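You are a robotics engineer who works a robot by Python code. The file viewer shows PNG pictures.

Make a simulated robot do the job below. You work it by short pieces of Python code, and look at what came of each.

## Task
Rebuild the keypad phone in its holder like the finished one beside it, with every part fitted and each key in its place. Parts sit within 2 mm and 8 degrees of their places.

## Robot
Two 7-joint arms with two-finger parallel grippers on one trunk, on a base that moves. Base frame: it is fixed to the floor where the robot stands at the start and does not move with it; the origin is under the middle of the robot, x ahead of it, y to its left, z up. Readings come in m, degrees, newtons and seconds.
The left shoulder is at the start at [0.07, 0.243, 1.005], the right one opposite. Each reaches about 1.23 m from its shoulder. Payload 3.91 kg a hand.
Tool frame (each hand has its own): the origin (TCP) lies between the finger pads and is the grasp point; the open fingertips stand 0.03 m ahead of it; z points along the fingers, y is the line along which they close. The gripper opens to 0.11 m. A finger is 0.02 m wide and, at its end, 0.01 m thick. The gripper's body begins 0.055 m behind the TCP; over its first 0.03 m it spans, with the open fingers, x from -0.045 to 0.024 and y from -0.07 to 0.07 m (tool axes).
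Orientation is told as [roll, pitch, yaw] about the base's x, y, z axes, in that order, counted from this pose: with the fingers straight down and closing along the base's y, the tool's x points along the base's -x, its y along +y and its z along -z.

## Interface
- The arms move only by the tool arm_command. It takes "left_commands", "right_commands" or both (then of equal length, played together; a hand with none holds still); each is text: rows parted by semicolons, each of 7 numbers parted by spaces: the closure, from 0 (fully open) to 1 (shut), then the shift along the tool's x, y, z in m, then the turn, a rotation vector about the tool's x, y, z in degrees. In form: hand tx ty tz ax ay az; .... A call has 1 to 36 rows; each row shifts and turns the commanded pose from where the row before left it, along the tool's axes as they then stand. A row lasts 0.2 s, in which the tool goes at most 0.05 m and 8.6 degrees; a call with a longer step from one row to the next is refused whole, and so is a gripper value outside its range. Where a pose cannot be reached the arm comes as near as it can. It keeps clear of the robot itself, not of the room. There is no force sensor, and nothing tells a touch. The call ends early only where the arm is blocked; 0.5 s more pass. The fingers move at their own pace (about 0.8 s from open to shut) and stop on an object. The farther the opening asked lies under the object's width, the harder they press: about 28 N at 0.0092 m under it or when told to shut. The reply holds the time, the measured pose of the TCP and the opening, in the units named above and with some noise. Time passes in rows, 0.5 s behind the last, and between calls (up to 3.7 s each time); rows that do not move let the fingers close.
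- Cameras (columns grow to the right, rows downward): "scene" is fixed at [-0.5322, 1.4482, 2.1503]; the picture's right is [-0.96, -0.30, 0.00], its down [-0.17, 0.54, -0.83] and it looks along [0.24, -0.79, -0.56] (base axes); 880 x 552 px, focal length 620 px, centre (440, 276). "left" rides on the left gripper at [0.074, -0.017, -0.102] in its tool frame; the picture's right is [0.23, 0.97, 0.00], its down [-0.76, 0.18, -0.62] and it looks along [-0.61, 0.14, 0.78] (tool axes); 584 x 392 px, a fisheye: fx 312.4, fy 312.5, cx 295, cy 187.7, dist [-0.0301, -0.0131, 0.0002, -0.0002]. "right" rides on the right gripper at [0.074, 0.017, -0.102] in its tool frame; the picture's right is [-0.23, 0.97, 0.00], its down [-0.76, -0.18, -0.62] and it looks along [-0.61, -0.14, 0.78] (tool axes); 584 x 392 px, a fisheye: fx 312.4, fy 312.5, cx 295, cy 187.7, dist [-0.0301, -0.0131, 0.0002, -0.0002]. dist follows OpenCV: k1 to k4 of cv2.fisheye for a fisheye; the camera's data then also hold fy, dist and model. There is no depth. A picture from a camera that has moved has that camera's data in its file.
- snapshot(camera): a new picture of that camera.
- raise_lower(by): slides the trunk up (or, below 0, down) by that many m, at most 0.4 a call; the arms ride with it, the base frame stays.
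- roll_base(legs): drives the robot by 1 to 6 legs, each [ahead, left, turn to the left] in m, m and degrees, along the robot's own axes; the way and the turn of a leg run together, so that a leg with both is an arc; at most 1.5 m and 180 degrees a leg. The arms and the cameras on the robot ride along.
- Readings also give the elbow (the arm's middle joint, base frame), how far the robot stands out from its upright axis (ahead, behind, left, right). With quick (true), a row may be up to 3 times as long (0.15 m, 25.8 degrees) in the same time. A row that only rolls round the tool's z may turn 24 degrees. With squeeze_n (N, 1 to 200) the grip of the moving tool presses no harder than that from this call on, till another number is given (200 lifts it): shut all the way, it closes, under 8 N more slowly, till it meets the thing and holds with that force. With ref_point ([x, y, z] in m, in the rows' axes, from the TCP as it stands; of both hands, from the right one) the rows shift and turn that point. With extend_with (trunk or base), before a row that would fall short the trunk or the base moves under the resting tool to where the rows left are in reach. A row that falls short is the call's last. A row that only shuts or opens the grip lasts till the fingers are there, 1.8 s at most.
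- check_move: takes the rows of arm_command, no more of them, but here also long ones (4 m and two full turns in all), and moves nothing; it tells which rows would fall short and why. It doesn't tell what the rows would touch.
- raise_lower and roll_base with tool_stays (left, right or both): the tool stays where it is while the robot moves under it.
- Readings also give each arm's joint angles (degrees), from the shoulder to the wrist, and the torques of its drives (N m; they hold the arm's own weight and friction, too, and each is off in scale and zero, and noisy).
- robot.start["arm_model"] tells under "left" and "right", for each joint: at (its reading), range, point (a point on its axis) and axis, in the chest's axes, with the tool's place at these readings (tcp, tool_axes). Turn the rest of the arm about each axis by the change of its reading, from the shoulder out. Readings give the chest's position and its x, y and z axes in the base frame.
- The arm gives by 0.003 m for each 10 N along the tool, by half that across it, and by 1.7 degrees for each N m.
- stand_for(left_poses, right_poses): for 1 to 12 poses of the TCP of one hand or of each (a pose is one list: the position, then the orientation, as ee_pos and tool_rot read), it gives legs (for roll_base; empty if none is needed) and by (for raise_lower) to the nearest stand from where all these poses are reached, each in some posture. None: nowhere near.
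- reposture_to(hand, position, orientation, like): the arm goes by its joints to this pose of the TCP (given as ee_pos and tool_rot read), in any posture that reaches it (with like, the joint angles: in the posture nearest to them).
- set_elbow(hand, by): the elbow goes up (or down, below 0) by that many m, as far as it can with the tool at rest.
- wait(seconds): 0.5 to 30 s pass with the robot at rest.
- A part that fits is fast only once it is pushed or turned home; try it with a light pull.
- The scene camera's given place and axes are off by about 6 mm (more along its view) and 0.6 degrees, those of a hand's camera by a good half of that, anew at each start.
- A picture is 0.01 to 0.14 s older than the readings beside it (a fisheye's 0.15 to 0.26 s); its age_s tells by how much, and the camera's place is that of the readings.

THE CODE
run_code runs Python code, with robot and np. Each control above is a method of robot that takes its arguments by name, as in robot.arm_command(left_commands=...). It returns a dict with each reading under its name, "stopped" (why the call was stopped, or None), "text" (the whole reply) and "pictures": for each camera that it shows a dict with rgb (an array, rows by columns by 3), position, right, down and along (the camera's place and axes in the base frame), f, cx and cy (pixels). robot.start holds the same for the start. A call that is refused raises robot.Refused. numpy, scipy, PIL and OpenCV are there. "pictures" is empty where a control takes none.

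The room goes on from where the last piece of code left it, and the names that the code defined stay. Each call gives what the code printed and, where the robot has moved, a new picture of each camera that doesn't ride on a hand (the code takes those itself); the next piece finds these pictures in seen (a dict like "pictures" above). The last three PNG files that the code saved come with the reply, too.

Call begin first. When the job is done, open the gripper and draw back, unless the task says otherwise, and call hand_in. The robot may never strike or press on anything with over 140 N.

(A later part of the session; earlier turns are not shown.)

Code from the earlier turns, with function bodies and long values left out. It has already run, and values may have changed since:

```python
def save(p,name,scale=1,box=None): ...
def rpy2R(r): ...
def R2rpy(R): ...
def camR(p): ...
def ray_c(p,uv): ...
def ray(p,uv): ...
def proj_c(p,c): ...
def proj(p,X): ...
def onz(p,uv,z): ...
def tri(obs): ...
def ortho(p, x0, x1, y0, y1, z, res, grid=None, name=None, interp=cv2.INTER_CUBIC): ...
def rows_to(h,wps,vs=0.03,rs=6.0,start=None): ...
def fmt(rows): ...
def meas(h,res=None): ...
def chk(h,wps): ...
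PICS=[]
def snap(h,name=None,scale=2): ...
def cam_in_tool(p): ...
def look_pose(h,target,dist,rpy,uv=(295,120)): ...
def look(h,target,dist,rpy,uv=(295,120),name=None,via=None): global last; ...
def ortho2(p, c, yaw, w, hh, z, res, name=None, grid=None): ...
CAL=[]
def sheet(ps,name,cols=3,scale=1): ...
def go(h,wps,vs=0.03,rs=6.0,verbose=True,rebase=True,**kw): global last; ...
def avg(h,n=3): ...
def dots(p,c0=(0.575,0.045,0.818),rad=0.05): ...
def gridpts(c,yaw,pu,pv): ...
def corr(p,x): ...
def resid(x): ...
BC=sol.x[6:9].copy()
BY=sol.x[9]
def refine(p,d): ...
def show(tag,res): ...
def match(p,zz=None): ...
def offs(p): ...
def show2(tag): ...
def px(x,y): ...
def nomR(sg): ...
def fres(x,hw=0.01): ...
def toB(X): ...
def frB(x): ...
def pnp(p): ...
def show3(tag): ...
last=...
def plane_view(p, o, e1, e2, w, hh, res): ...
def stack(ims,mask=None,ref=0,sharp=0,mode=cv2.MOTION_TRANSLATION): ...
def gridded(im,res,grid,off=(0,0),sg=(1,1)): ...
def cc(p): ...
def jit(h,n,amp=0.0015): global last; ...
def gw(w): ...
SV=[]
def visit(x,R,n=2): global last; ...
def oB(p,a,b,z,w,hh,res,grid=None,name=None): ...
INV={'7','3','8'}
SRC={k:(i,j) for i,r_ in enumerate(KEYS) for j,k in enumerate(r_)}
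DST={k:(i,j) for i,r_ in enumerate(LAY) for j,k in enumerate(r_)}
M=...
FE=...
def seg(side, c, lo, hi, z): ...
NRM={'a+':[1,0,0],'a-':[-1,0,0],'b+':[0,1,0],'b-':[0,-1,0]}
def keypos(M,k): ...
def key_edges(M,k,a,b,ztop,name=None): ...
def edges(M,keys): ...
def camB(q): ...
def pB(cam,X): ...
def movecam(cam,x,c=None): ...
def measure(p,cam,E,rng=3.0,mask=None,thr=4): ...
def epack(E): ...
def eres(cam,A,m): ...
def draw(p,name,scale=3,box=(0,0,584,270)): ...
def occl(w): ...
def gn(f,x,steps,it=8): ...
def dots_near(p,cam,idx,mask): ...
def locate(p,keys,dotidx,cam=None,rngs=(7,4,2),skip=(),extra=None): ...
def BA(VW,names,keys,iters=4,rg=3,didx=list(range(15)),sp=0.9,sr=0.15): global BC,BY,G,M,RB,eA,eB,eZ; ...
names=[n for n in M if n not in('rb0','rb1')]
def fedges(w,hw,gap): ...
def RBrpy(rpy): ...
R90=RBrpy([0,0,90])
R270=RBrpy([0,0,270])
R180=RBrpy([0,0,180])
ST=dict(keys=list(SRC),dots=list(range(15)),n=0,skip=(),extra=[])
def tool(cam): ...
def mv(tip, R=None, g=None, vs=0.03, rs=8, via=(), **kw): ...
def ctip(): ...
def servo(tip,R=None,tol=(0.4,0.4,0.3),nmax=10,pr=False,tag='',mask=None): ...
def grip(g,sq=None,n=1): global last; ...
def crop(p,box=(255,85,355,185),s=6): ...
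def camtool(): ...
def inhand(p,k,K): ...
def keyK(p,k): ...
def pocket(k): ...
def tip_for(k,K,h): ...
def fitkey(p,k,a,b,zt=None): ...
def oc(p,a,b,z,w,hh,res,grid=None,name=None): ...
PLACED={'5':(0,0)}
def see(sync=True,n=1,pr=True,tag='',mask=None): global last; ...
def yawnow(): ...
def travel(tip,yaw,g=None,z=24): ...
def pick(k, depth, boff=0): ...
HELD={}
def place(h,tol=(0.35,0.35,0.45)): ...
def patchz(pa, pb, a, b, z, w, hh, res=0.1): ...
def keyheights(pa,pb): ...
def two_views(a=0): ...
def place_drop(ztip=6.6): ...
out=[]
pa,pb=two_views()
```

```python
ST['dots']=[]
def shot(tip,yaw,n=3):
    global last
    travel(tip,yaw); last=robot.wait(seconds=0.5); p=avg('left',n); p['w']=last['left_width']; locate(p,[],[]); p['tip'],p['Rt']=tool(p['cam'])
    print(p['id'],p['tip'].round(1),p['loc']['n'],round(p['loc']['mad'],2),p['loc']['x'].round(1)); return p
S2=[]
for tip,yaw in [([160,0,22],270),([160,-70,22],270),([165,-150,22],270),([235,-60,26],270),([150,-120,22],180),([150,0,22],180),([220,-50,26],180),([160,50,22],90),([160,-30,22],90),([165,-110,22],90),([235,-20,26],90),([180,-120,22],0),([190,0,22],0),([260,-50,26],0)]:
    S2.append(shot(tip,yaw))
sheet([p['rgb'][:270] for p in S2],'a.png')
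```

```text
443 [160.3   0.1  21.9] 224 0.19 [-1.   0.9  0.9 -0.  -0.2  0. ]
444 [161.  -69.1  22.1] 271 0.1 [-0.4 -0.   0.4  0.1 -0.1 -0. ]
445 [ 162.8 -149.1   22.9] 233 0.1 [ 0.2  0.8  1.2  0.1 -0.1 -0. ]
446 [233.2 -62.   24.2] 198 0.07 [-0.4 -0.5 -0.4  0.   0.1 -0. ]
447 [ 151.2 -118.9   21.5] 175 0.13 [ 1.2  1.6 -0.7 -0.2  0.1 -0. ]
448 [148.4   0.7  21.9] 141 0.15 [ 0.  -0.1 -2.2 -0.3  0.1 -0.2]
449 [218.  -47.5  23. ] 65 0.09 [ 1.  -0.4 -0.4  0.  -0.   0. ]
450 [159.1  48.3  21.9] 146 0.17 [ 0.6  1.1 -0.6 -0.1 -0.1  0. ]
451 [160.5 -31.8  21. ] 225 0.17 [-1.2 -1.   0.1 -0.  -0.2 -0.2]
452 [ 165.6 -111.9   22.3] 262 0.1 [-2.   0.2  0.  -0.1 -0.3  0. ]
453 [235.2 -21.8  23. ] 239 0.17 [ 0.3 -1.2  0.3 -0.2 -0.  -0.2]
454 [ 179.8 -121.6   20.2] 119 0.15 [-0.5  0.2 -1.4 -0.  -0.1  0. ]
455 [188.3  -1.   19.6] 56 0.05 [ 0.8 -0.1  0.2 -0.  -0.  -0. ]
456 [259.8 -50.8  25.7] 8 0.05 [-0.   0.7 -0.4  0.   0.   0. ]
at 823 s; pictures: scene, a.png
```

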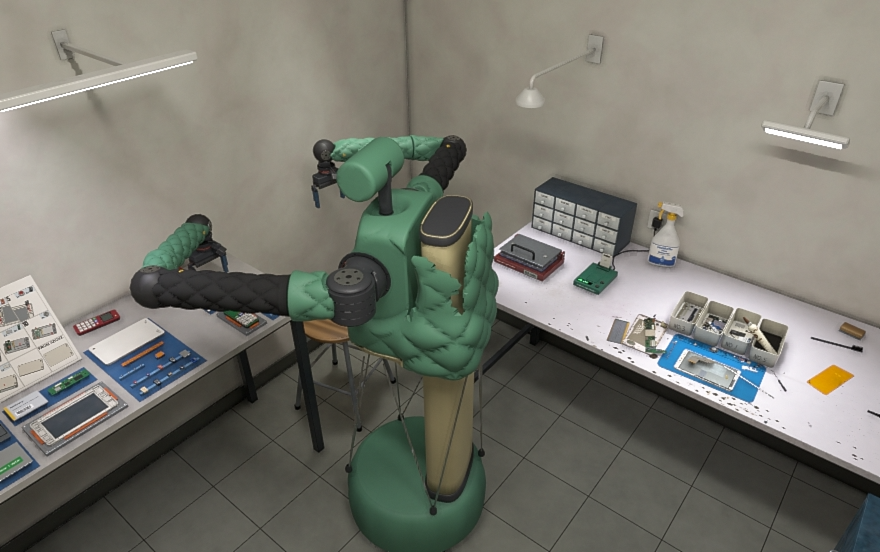

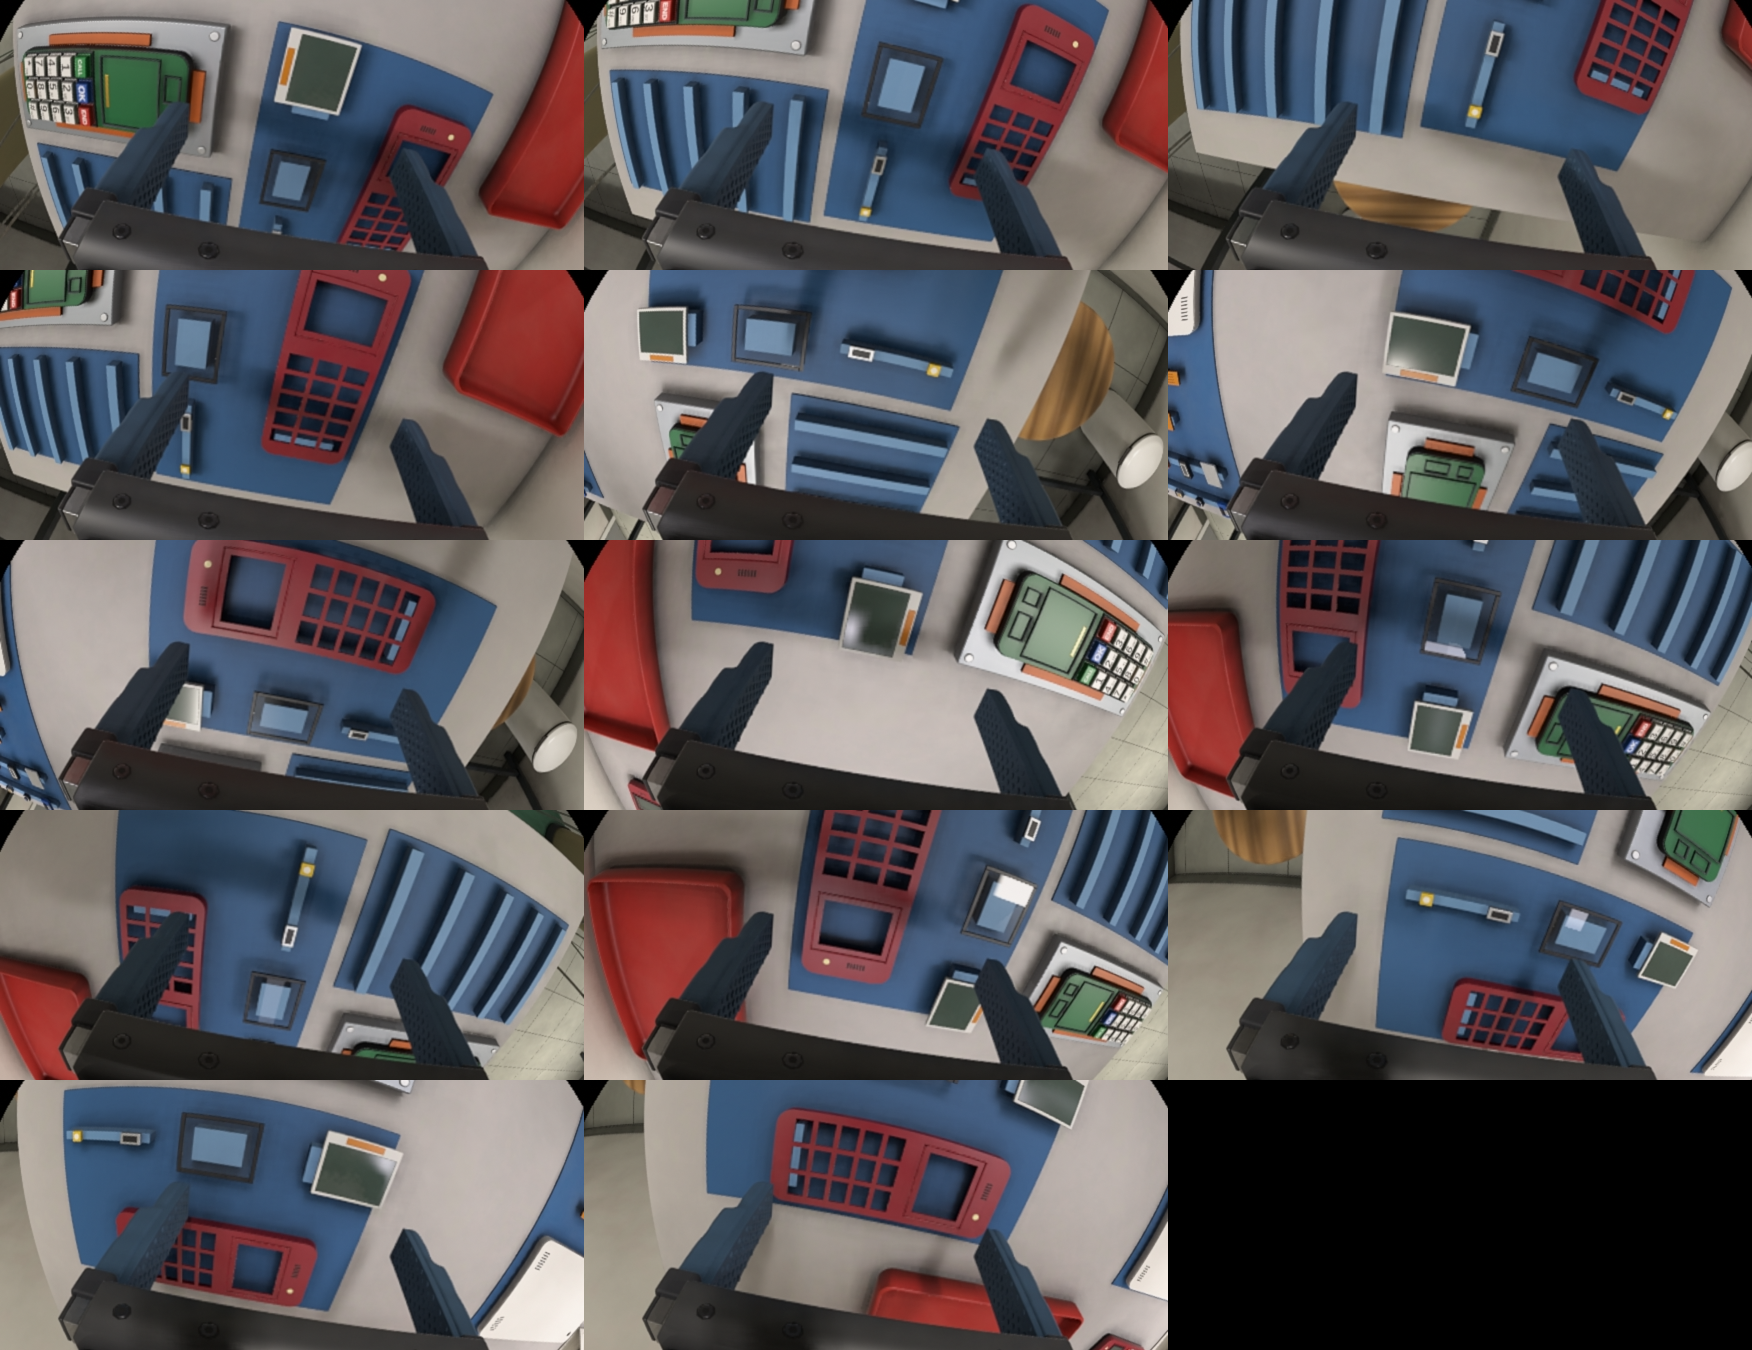

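```python
sheet([oc(S2[i],163,22,-6,64,56,0.12,5) for i in(0,7,5,12,8,4)],'a.png',3)
sheet([oc(S2[i],168,-130,-6,76,30,0.09,5) for i in(2,9,4,11)],'b.png',2)
sheet([oc(S2[i],168,-50,-7.5,64,50,0.12,5) for i in(1,8,4,12,9,0)],'c.png',3)
```

```text
at 823 s; pictures: a.png, b.png, c.png
```

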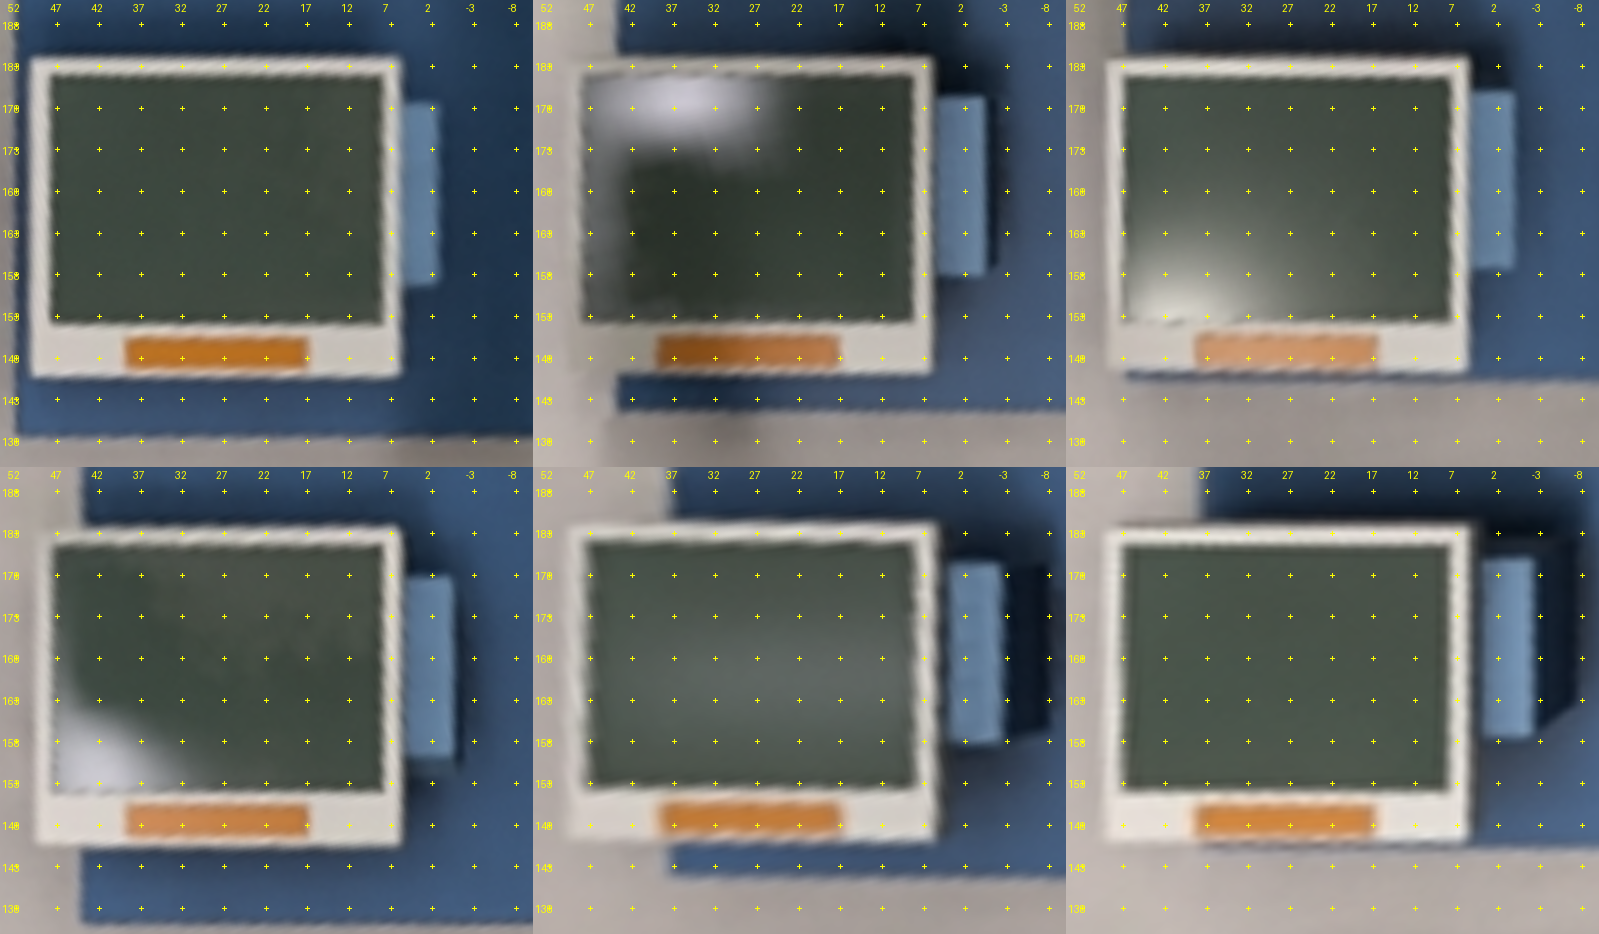

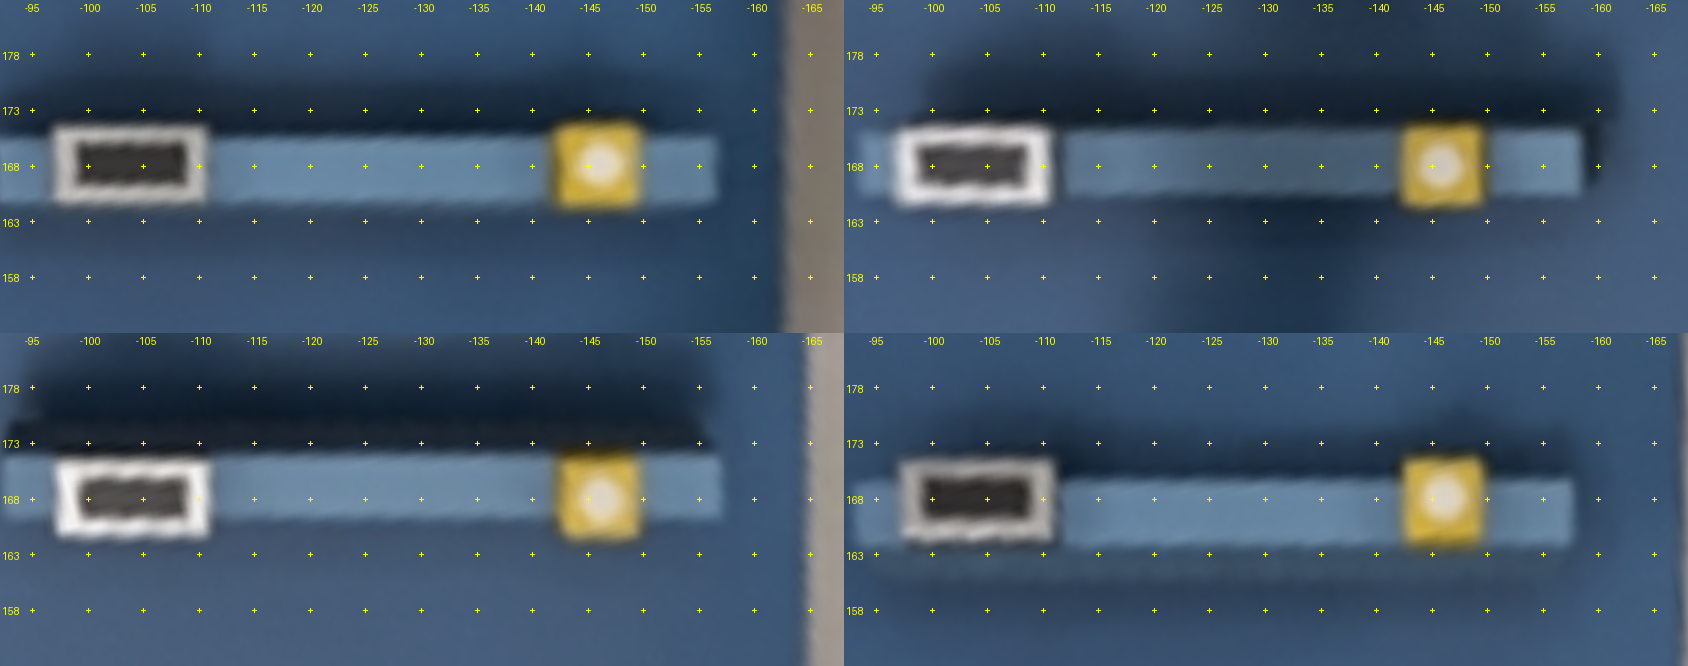

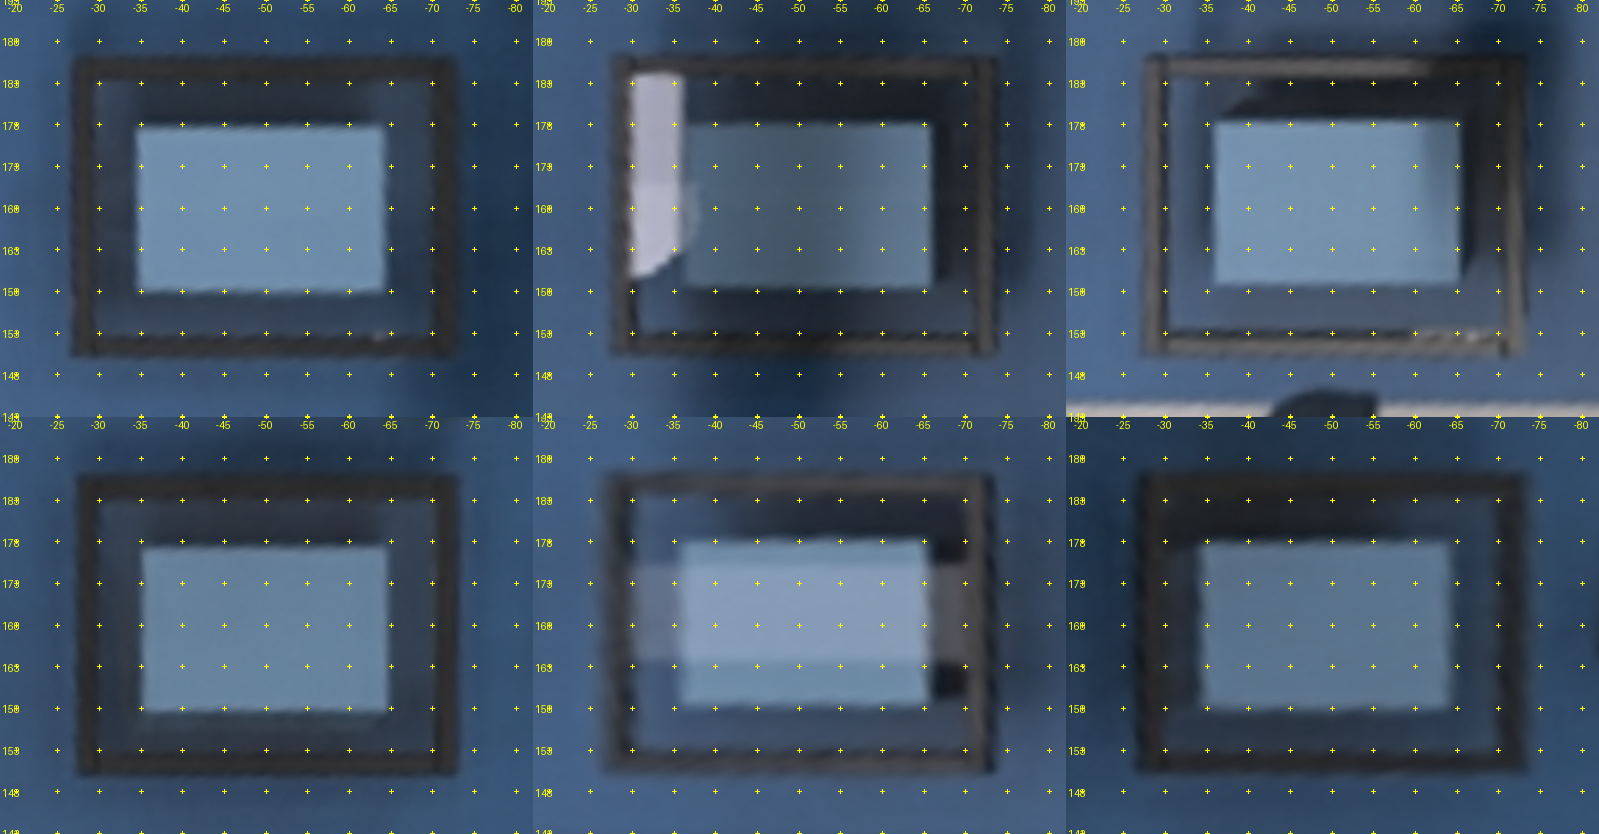

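```python
near=[p for p in PICS if 'cam' in p and p.get('hand')=='left']
sheet([oc(p,68,0,1.0,60,66,0.11,5) for p in(CAL[4],CAL[6],CAL[9],S2[7],S2[0],S2[5])],'a.png',3)
sheet([oc(S2[i],250,-52,0,150,70,0.18,10) for i in(3,10,6,13)],'b.png',2)
```

```text
at 823 s; pictures: a.png, b.png
```

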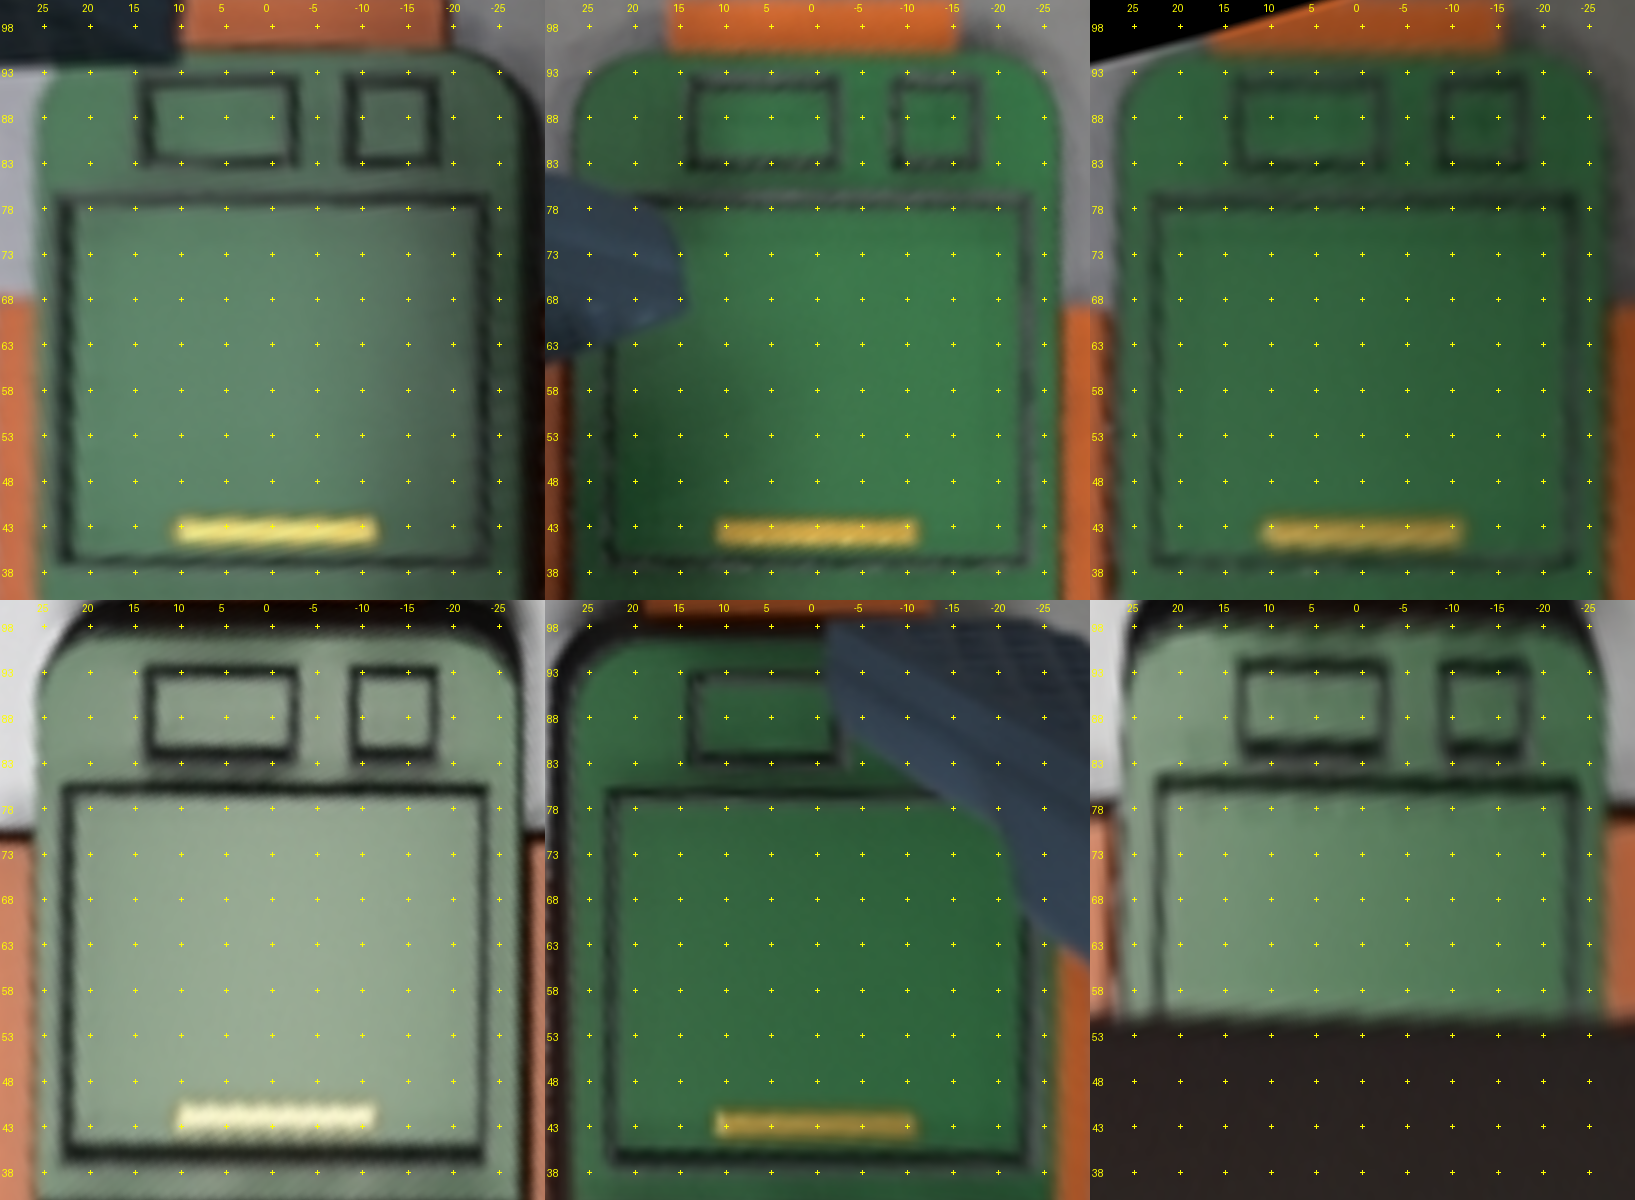

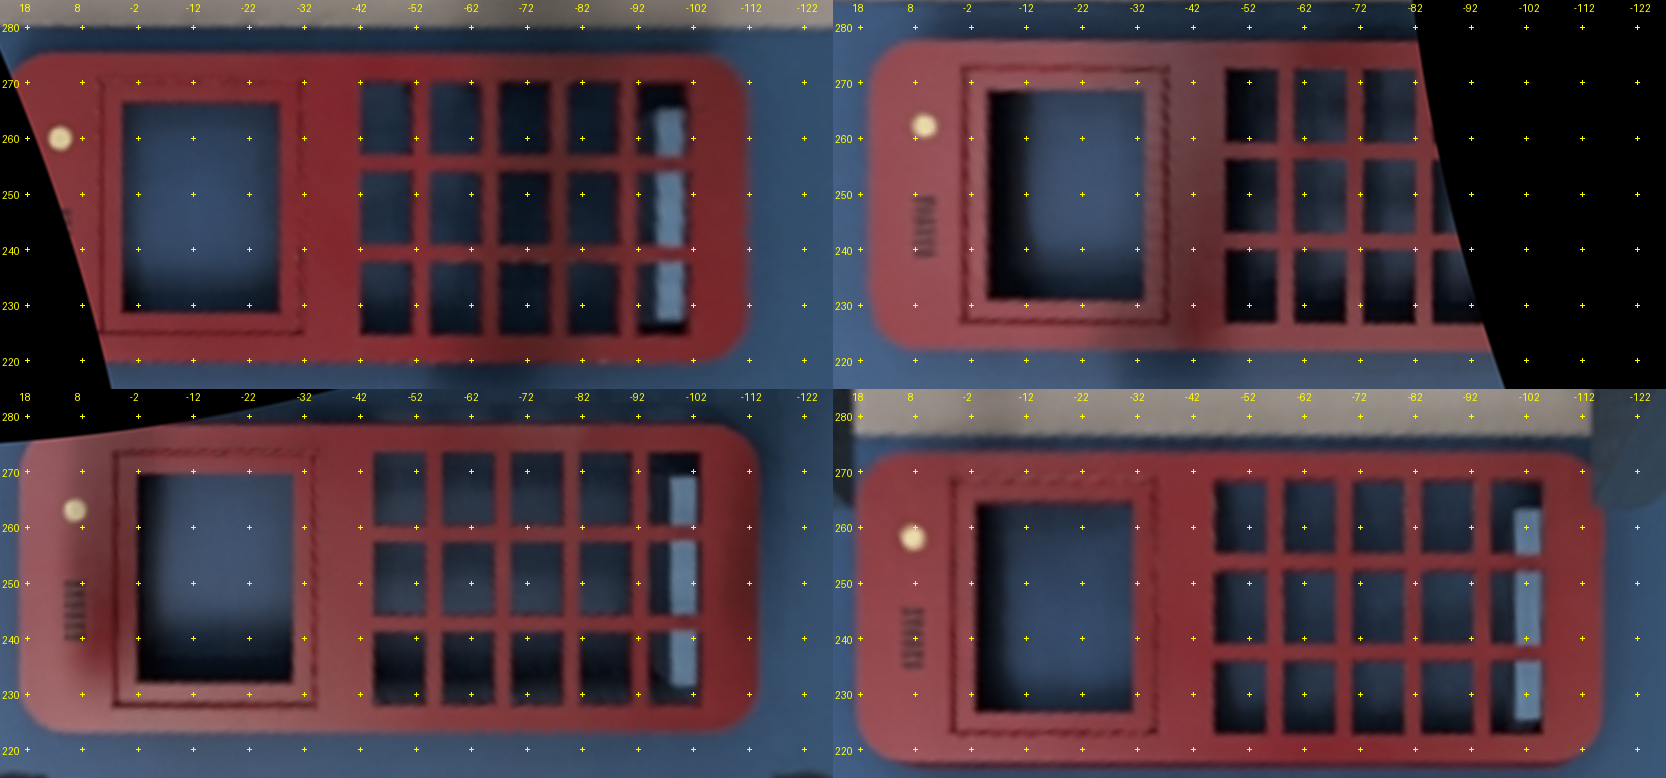

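```python
edges0=edges
FE['nb']=np.array([0.3,0,-1.]); FE['red']=np.array([1,-.5,-.5])
M.update(m2a1=283.,m2b1=46.,r2a=168.2,r2h=3.,r2z=-8.8,r2b1=-93.,r2b0=-157.5,
 dA=165.,dB=28.,dY=0.,dz=-6.,dha=19.,dhb=22.,dsa0=-12.7,dsa1=17.,dsb=20.,dt=3.,
 eA=168.1,eB=-104.,ez=-6.,eha=3.5,ehb=7.,eia=2.,eib=5.,lA=168.1,lB=-146.1,lz=-6.,lha=3.6,lhb=3.6,
 wA=168.2,wB=-50.2,wz=-7.,wha=18.,whb=22.8,wt=1.5,wbz=-8.8,wba=10.,wbb=15.,
 cA=248.3,cB=-49.5,cY=90.,cvz=-8.3,cha=70.,chb=29.3,ct=10.,cpt=1.5,cko=-28.,ckha=5.1,ckhb=7.1,cwo=33.,cwha=15.,cwhb=20.,ckb=0.,cwb=0.)
def xf(E,A,B,Y,Z=0):
    c,s_=np.cos(np.radians(Y)),np.sin(np.radians(Y)); Rz=np.array([[c,-s_,0],[s_,c,0],[0,0,1]])
    return [(n,Rz@np.array(NRM[sd] if isinstance(sd,str) else sd,float),f,[c_@Rz.T+[A,B,Z] for c_ in cs],st) for n,sd,f,cs,st in E]
def rect(n,f,a0,a1,b0,b1,z,t,st,mg,hole=False):
    E=[]; zs=[z,z-t] if t else [z]
    for sd,c,lo,hi in(('a+',a1,b0,b1),('a-',a0,b0,b1),('b+',b1,a0,a1),('b-',b0,a0,a1)):
        nr=np.array(NRM[sd],float)*(-1 if hole else 1)
        E.append((n,nr,f,[seg(sd,c,lo+mg,hi-mg,zz) for zz in zs],st))
    return E
def part_edges(M,n):
    # in the part's own frame, z=0 at its top
    if n=='disp': return rect(n,'dark',M['dsa0'],M['dsa1'],-M['dsb'],M['dsb'],0,0,2,2)+rect(n,'key',-M['dha'],M['dha'],-M['dhb'],M['dhb'],0,M['dt'],2,2)
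    if n=='ear': return rect(n,'dark',-M['eia'],M['eia'],-M['eib'],M['eib'],0,0,1,1.2)+rect(n,'key',-M['eha'],M['eha'],-M['ehb'],M['ehb'],0,M['ez']-M['r2z'],1,1.2)
    if n=='led': return rect(n,'or',-M['lha'],M['lha'],-M['lhb'],M['lhb'],0,M['lz']-M['r2z'],0.8,1.3)
    if n=='lens': return rect(n,'nb',-M['wha'],M['wha'],-M['whb'],M['whb'],0,M['wt'],2,2)
    if n=='cover':
        E=rect(n,'red',-M['cha'],M['cha'],-M['chb'],M['chb'],0,M['ct'],4,12)
        for i in range(5):
            for j in range(3):
                a=M['cko']+13*(2-i); b=M['ckb']+17*(1-j); E+=rect('hole','red',a-M['ckha'],a+M['ckha'],b-M['ckhb'],b+M['ckhb'],0,M['cpt'],2.5,2,True)
        return E+rect('win','red',M['cwo']-M['cwha'],M['cwo']+M['cwha'],M['cwb']-M['cwhb'],M['cwb']+M['cwhb'],0,M['cpt'],3,2,True)
def part_pose(M,n):
    return {'disp':(M['dA'],M['dB'],M['dY'],M['dz']),'ear':(M['eA'],M['eB'],0,M['ez']),'led':(M['lA'],M['lB'],0,M['lz']),'lens':(M['wA'],M['wB'],0,M['wz']),'cover':(M['cA'],M['cB'],M['cY'],M['cvz'])}[n]
PARTS=['disp','ear','led','lens','cover']
def edges(M,keys):
    E=edges0(M,[k for k in keys if k in SRC])
    def box(n,sd,f,c,lo,hi,z,t,st): E.append((n,sd,f,[seg(sd,c,lo,hi,z),seg(sd,c,lo,hi,z-t)],st))
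    box('m2','a-','mat',M['m2a0'],-46,0,M['mz'],1,4); box('m2','b-','mat',M['m2b0'],244,278,M['mz'],1,4)
    box('m2','a+','mat',M['m2a1'],-165,-125,M['mz'],1,4); box('m2','a+','mat',M['m2a1'],26,42,M['mz'],1,3); box('m2','b+','mat',M['m2b1'],200,278,M['mz'],1,4)
    for sd,sg in(('a+',1),('a-',-1)): E.append(('rail2',sd,'g',[seg(sd,M['r2a']+sg*M['r2h'],-138,-116,M['r2z'])],2))
    E+=rect('wblock','g',M['wA']-M['wba'],M['wA']+M['wba'],M['wB']-M['wbb'],M['wB']+M['wbb'],M['wbz'],0,2.5,2)
    for n in keys:
        if n in PARTS: E+=xf(part_edges(M,n),*part_pose(M,n))
    return E
ST['keys']=list(PARTS)
for p in S2: locate(p,PARTS,[]); print(p['id'],p['loc']['n'],round(p['loc']['mad'],2),p['loc']['x'].round(1))
draw(S2[3],'a.png'); draw(S2[12],'b.png')
```

```text
443 671 0.23 [-0.6  0.9  0.5 -0.1 -0.1 -0.1]
444 754 0.38 [ 1.6 -1.2 -1.2  0.1  0.3 -0.5]
445 578 0.36 [ 2.2 -2.  -0.3  0.5  0.5 -0.4]
446 755 0.27 [-0.3 -2.1 -1.9 -0.1  0.2 -0.4]
447 538 0.23 [ 1.4  1.1 -0.7 -0.1  0.1 -0.1]
448 673 0.32 [-0.1 -2.2  0.8  0.5 -0.2 -0.4]
449 661 0.27 [ 0.9 -3.7 -0.   0.5 -0.1 -0.5]
450 288 0.25 [ 0.7  0.4 -1.5 -0.1  0.1 -0.3]
451 666 0.24 [-0.2 -3.  -2.   0.5  0.4 -0.4]
452 561 0.39 [-0.3 -0.8 -2.8  0.1  0.5 -0.2]
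453 756 0.31 [-0.  -3.7 -2.2  0.3  0.4 -0.5]
454 738 0.39 [ 3.3 -1.8 -1.1  0.3  1.2 -0.1]
455 635 0.37 [ 2.1 -0.   0.2 -0.   0.3 -0.2]
456 446 0.29 [ 1.8 -2.4 -1.3  0.5  0.7 -0.4]
at 823 s; pictures: a.png, b.png
```

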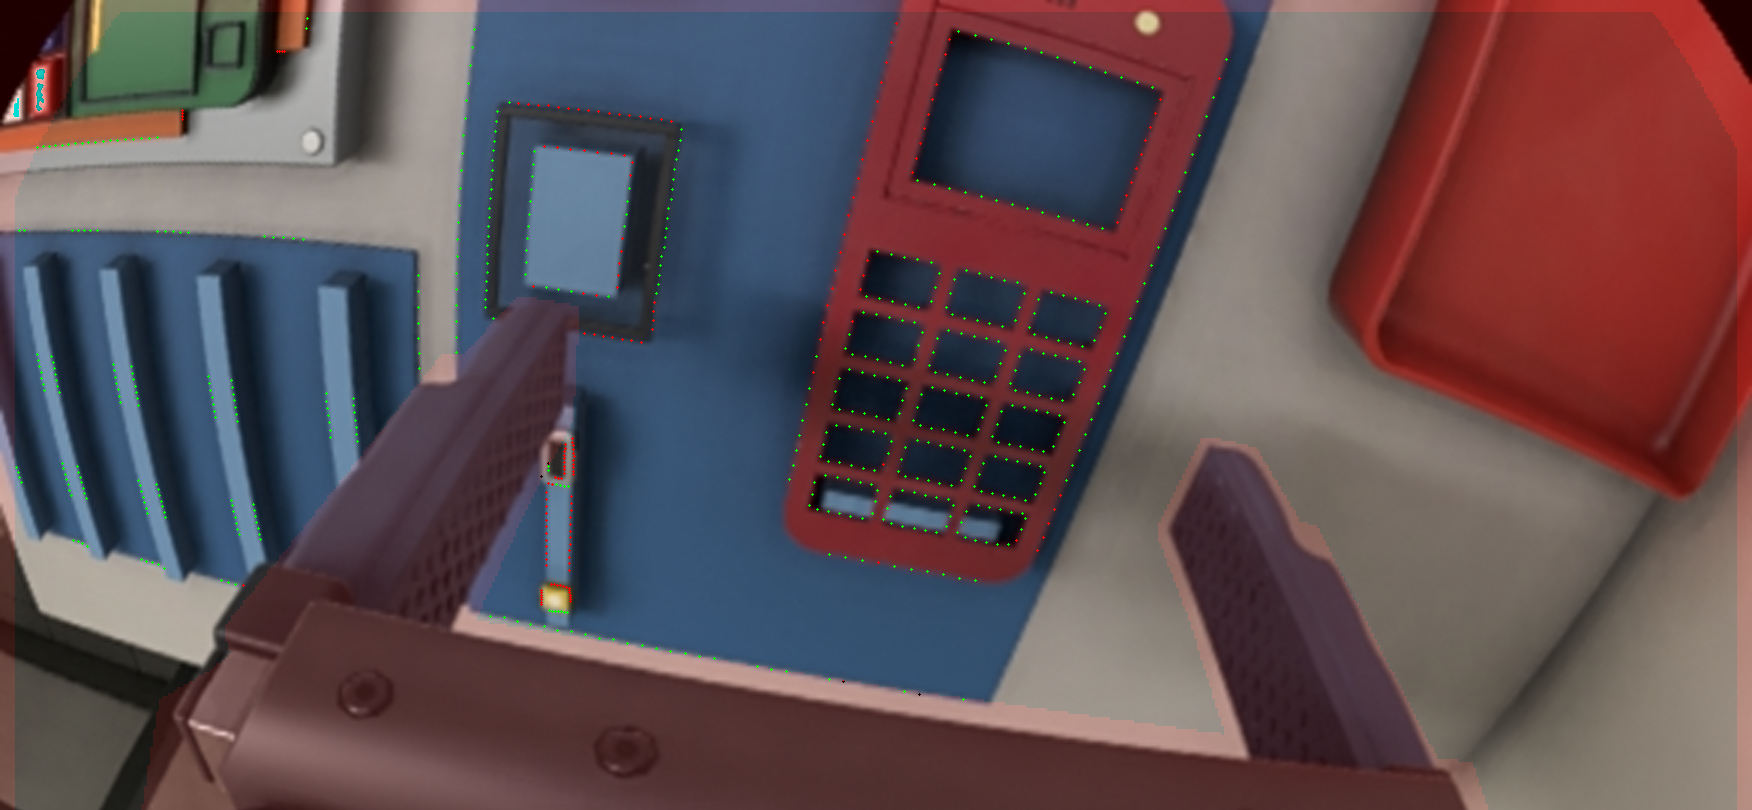

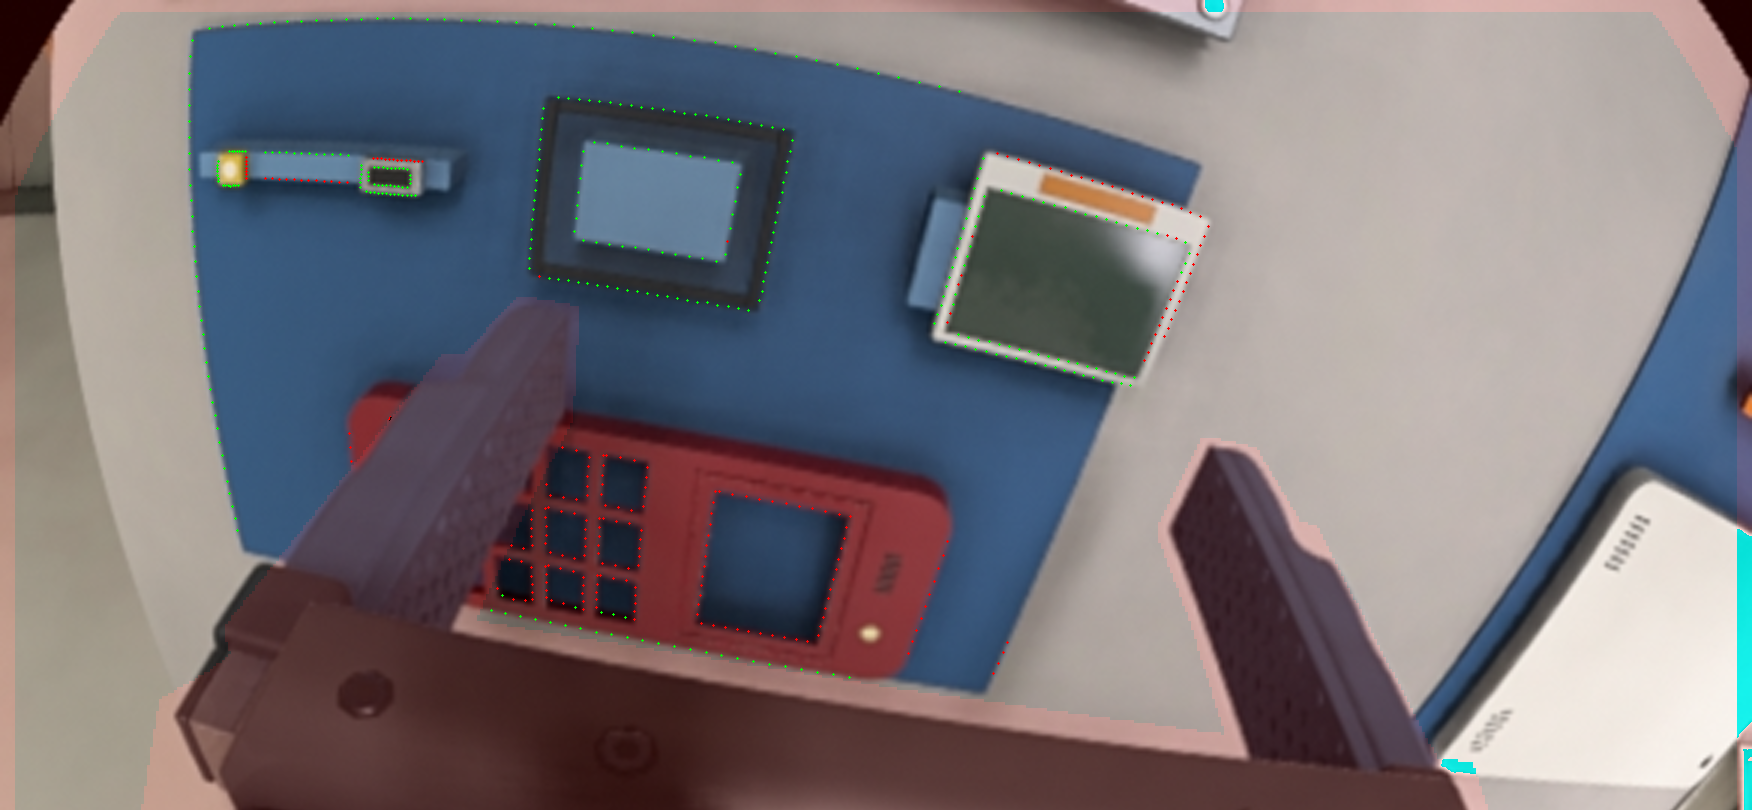

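```python
M['m2a1']=287.; M['cA']=249.5; M['cB']=-48.3
for p in S2: locate(p,['disp','ear','led','lens'],[])
names2=[n for n in M if n not in names and n not in('rb0','rb1','r2b0','r2b1')]+['m2a0','m2b0','m2b1','m1a1']
names2=list(dict.fromkeys(names2))
BC_old,BY_old=BC.copy(),BY
VW2=S2+SV+CAL[4:7]
BA(VW2,names2,PARTS,4,6); BA(VW2,names2,PARTS,3,3); BA(VW2,names2,PARTS,2,2)
for p in VW2: print(p['id'],p['pr'].round(2),np.round(np.median(abs(eres(p['cam'],epack(edges(M,PARTS)),p['loc']['m']))),2))
draw(S2[3],'a.png'); draw(S2[12],'b.png')
```

```text
0 0.303 3.55
1 0.132 0.323
2 0.129 0.069
3 0.128 0.028
{'m2a1': (288.12, 0.07), 'r2a': (167.73, 0.03), 'r2h': (2.97, 0.02), 'r2z': (-8.03, 0.04), 'dA': (164.85, 0.03), 'dB': (28.01, 0.03), 'dY': (0.0, 0.05), 'dz': (-6.05, 0.04), 'dha': (19.03, 0.02), 'dhb': (21.96, 0.02), 'dsa0': (-12.78, 0.03), 'dsa1': (16.86, 0.03), 'dsb': (19.85, 0.02), 'dt': (0.61, 0.06), 'eA': (168.15, 0.02), 'eB': (-104.08, 0.03), 'ez': (-5.57, 0.04), 'eha': (3.12, 0.02), 'ehb': (6.51, 0.03), 'eia': (1.77, 0.02), 'eib': (4.86, 0.04), 'lA': (168.06, 0.04), 'lB': (-146.09, 0.04), 'lz': (-5.37, 0.08), 'lha': (3.44, 0.03), 'lhb': (3.34, 0.03), 'wA': (168.12, 0.02), 'wB': (-50.09, 0.03), 'wz': (-7.7, 0.04), 'wha': (18.09, 0.02), 'whb': (23.11, 0.02), 'wt': (1.28, 0.07), 'wbz': (-9.13, 0.04), 'wba': (9.94, 0.02), 'wbb': (14.92, 0.02), 'cA': (248.94, 0.04), 'cB': (-47.65, 0.04), 'cY': (89.96, 0.02), 'cvz': (-7.43, 0.04), 'cha': (69.88, 0.03), 'chb': (28.84, 0.02), 'ct': (7.52, 0.05), 'cpt': (1.11, 0.04), 'cko': (-28.0, 0.03), 'ckha': (4.98, 0.01), 'ckhb': (6.95, 0.01), 'cwo': (32.92, 0.03), 'cwha': (14.88, 0.02), 'cwhb': (19.84, 0.03), 'ckb': (-0.03, 0.02), 'cwb': (-0.02, 0.03), 'm2a0': (138.23, 0.02), 'm2b0': (-170.1, 0.04), 'm2b1': (49.65, 0.05), 'm1a1': (128.0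, 0.02)}
[-0.4295 -0.3163 -4.8296] [-0.3878 -0.0092 -0.0308] [0.5795 0.0425 0.8201] -22.574747690251552 [0.1846 1.0053 1.3132 0.03   0.0614 0.077  0.2399 0.2179 1.6439 0.0907]
0 0.127 0.304
1 0.123 0.109
2 0.122 0.047
{'m2a1': (288.16, 0.07), 'r2a': (167.62, 0.03), 'r2h': (2.97, 0.02), 'r2z': (-7.95, 0.05), 'dA': (164.81, 0.03), 'dB': (28.03, 0.03), 'dY': (0.02, 0.05), 'dz': (-5.95, 0.04), 'dha': (19.03, 0.02), 'dhb': (21.97, 0.02), 'dsa0': (-12.78, 0.03), 'dsa1': (16.84, 0.03), 'dsb': (19.86, 0.02), 'dt': (0.57, 0.06), 'eA': (168.12, 0.03), 'eB': (-104.07, 0.03), 'ez': (-5.59, 0.04), 'eha': (3.2, 0.02), 'ehb': (6.57, 0.03), 'eia': (1.77, 0.02), 'eib': (4.87, 0.04), 'lA': (168.04, 0.04), 'lB': (-146.06, 0.04), 'lz': (-5.39, 0.08), 'lha': (3.46, 0.03), 'lhb': (3.36, 0.03), 'wA': (168.12, 0.02), 'wB': (-50.07, 0.03), 'wz': (-7.71, 0.05), 'wha': (18.12, 0.02), 'whb': (23.11, 0.02), 'wt': (1.24, 0.08), 'wbz': (-9.08, 0.04), 'wba': (9.94, 0.02), 'wbb': (14.92, 0.02), 'cA': (248.92, 0.04), 'cB': (-47.62, 0.04), 'cY': (89.97, 0.02), 'cvz': (-7.38, 0.04), 'cha': (69.93, 0.03), 'chb': (28.85, 0.02), 'ct': (7.55, 0.05), 'cpt': (1.08, 0.04), 'cko': (-27.99, 0.03), 'ckha': (4.98, 0.01), 'ckhb': (6.95, 0.02), 'cwo': (32.94, 0.03), 'cwha': (14.88, 0.02), 'cwhb': (19.85, 0.03), 'ckb': (-0.02, 0.02), 'cwb': (-0.02, 0.03), 'm2a0': (138.21, 0.02), 'm2b0': (-170.06, 0.04), 'm2b1': (49.75, 0.05), 'm1a1': (127.99, 0.02)}
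[-0.4038 -0.2597 -4.9105] [-0.3906 -0.0123 -0.0499] [0.5795 0.0425 0.8201] -22.568398618362547 [0.1847 1.0062 1.3143 0.0301 0.0615 0.077  0.2401 0.218  1.6452 0.0908]
0 0.121 0.079
1 0.119 0.025
{'m2a1': (288.16, 0.07), 'r2a': (167.56, 0.04), 'r2h': (2.96, 0.02), 'r2z': (-7.91, 0.05), 'dA': (164.79, 0.03), 'dB': (28.03, 0.03), 'dY': (0.03, 0.05), 'dz': (-5.9, 0.04), 'dha': (19.03, 0.02), 'dhb': (21.97, 0.02), 'dsa0': (-12.79, 0.03), 'dsa1': (16.83, 0.03), 'dsb': (19.86, 0.02), 'dt': (0.56, 0.07), 'eA': (168.11, 0.03), 'eB': (-104.06, 0.04), 'ez': (-5.63, 0.04), 'eha': (3.26, 0.02), 'ehb': (6.61, 0.03), 'eia': (1.77, 0.02), 'eib': (4.87, 0.04), 'lA': (168.04, 0.04), 'lB': (-146.04, 0.04), 'lz': (-5.41, 0.08), 'lha': (3.47, 0.04), 'lhb': (3.38, 0.04), 'wA': (168.11, 0.02), 'wB': (-50.05, 0.03), 'wz': (-7.71, 0.05), 'wha': (18.12, 0.02), 'whb': (23.11, 0.02), 'wt': (1.21, 0.08), 'wbz': (-9.06, 0.04), 'wba': (9.94, 0.02), 'wbb': (14.93, 0.02), 'cA': (248.9, 0.04), 'cB': (-47.6, 0.04), 'cY': (89.98, 0.02), 'cvz': (-7.38, 0.04), 'cha': (69.95, 0.03), 'chb': (28.85, 0.02), 'ct': (7.53, 0.05), 'cpt': (1.07, 0.04), 'cko': (-27.99, 0.03), 'ckha': (4.97, 0.01), 'ckhb': (6.95, 0.02), 'cwo': (32.94, 0.03), 'cwha': (14.88, 0.02), 'cwhb': (19.85, 0.03), 'ckb': (-0.03, 0.02), 'cwb': (-0.03, 0.03), 'm2a0': (138.2, 0.02), 'm2b0': (-170.04, 0.04), 'm2b1': (49.79, 0.05), 'm1a1': (127.98, 0.02)}
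[-0.4011 -0.2305 -4.9612] [-0.3949 -0.0128 -0.0527] [0.5795 0.0425 0.8202] -22.57171789408589 [0.1848 1.0074 1.3159 0.0302 0.0615 0.0771 0.2404 0.2183 1.6472 0.0909]
443 [-0.45  0.21  0.27 -0.06 -0.01  0.02] 0.14
444 [-0.08 -0.4  -0.09  0.01 -0.02 -0.06] 0.11
445 [ 0.45  0.09  0.81  0.06  0.02 -0.06] 0.09
446 [-0.57 -0.78 -0.78 -0.13  0.1  -0.01] 0.11
447 [ 0.84  0.95 -0.4  -0.07  0.04 -0.01] 0.14
448 [ 0.03 -0.47 -0.49 -0.02  0.09 -0.07] 0.12
449 [ 1.02 -0.08  0.3  -0.02 -0.06  0.07] 0.15
450 [ 0.26  0.78 -0.76  0.01 -0.11 -0.02] 0.14
451 [-0.72 -0.19 -0.28 -0.06  0.    0.02] 0.11
452 [-1.4   0.32 -0.78 -0.09 -0.04  0.04] 0.14
453 [ 0.26 -0.76 -0.41 -0.06  0.1   0.01] 0.17
454 [-0.11  0.13 -1.41 -0.04 -0.05 -0.01] 0.12
455 [ 0.86 -0.15  0.44  0.02 -0.09 -0.01] 0.12
456 [ 0.59  0.67 -0.81 -0.09 -0.02  0.  ] 0.1
74 [ 0.6  -0.24  0.28 -0.03  0.06 -0.06] 0.12
75 [ 0.52  0.37  0.33 -0.02 -0.04  0.05] 0.12
76 [ 0.49 -0.75  0.64 -0.13 -0.01  0.06] 0.12
77 [-1.1  -0.1  -0.03 -0.16  0.06 -0.03] 0.11
78 [ 0.73  0.89 -0.24 -0.1  -0.09  0.03] 0.11
79 [-0.28 -0.13  0.02  0.03  0.06 -0.02] 0.13
80 [ 0.34 -0.34  1.38 -0.06  0.06  0.04] 0.11
81 [-0.83  0.29  0.21  0.02 -0.06  0.01] 0.12
82 [-0.68  0.71  0.26 -0.05  0.06 -0.03] 0.12
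83 [-0.72 -0.45  1.24 -0.14 -0.08 -0.01] 0.11
84 [ 0.82  1.36  0.61 -0.02  0.01  0.02] 0.1
85 [-0.05 -1.32  0.2   0.01  0.    0.01] 0.09
22 [ 0.28 -0.3  -0.08  0.02  0.09  0.02] 0.11
24 [-0.42 -0.02 -0.02  0.02 -0.01  0.02] 0.12
26 [-0.71 -0.28 -0.38 -0.01  0.02 -0.01] 0.09
at 823 s; pictures: a.png, b.png
```

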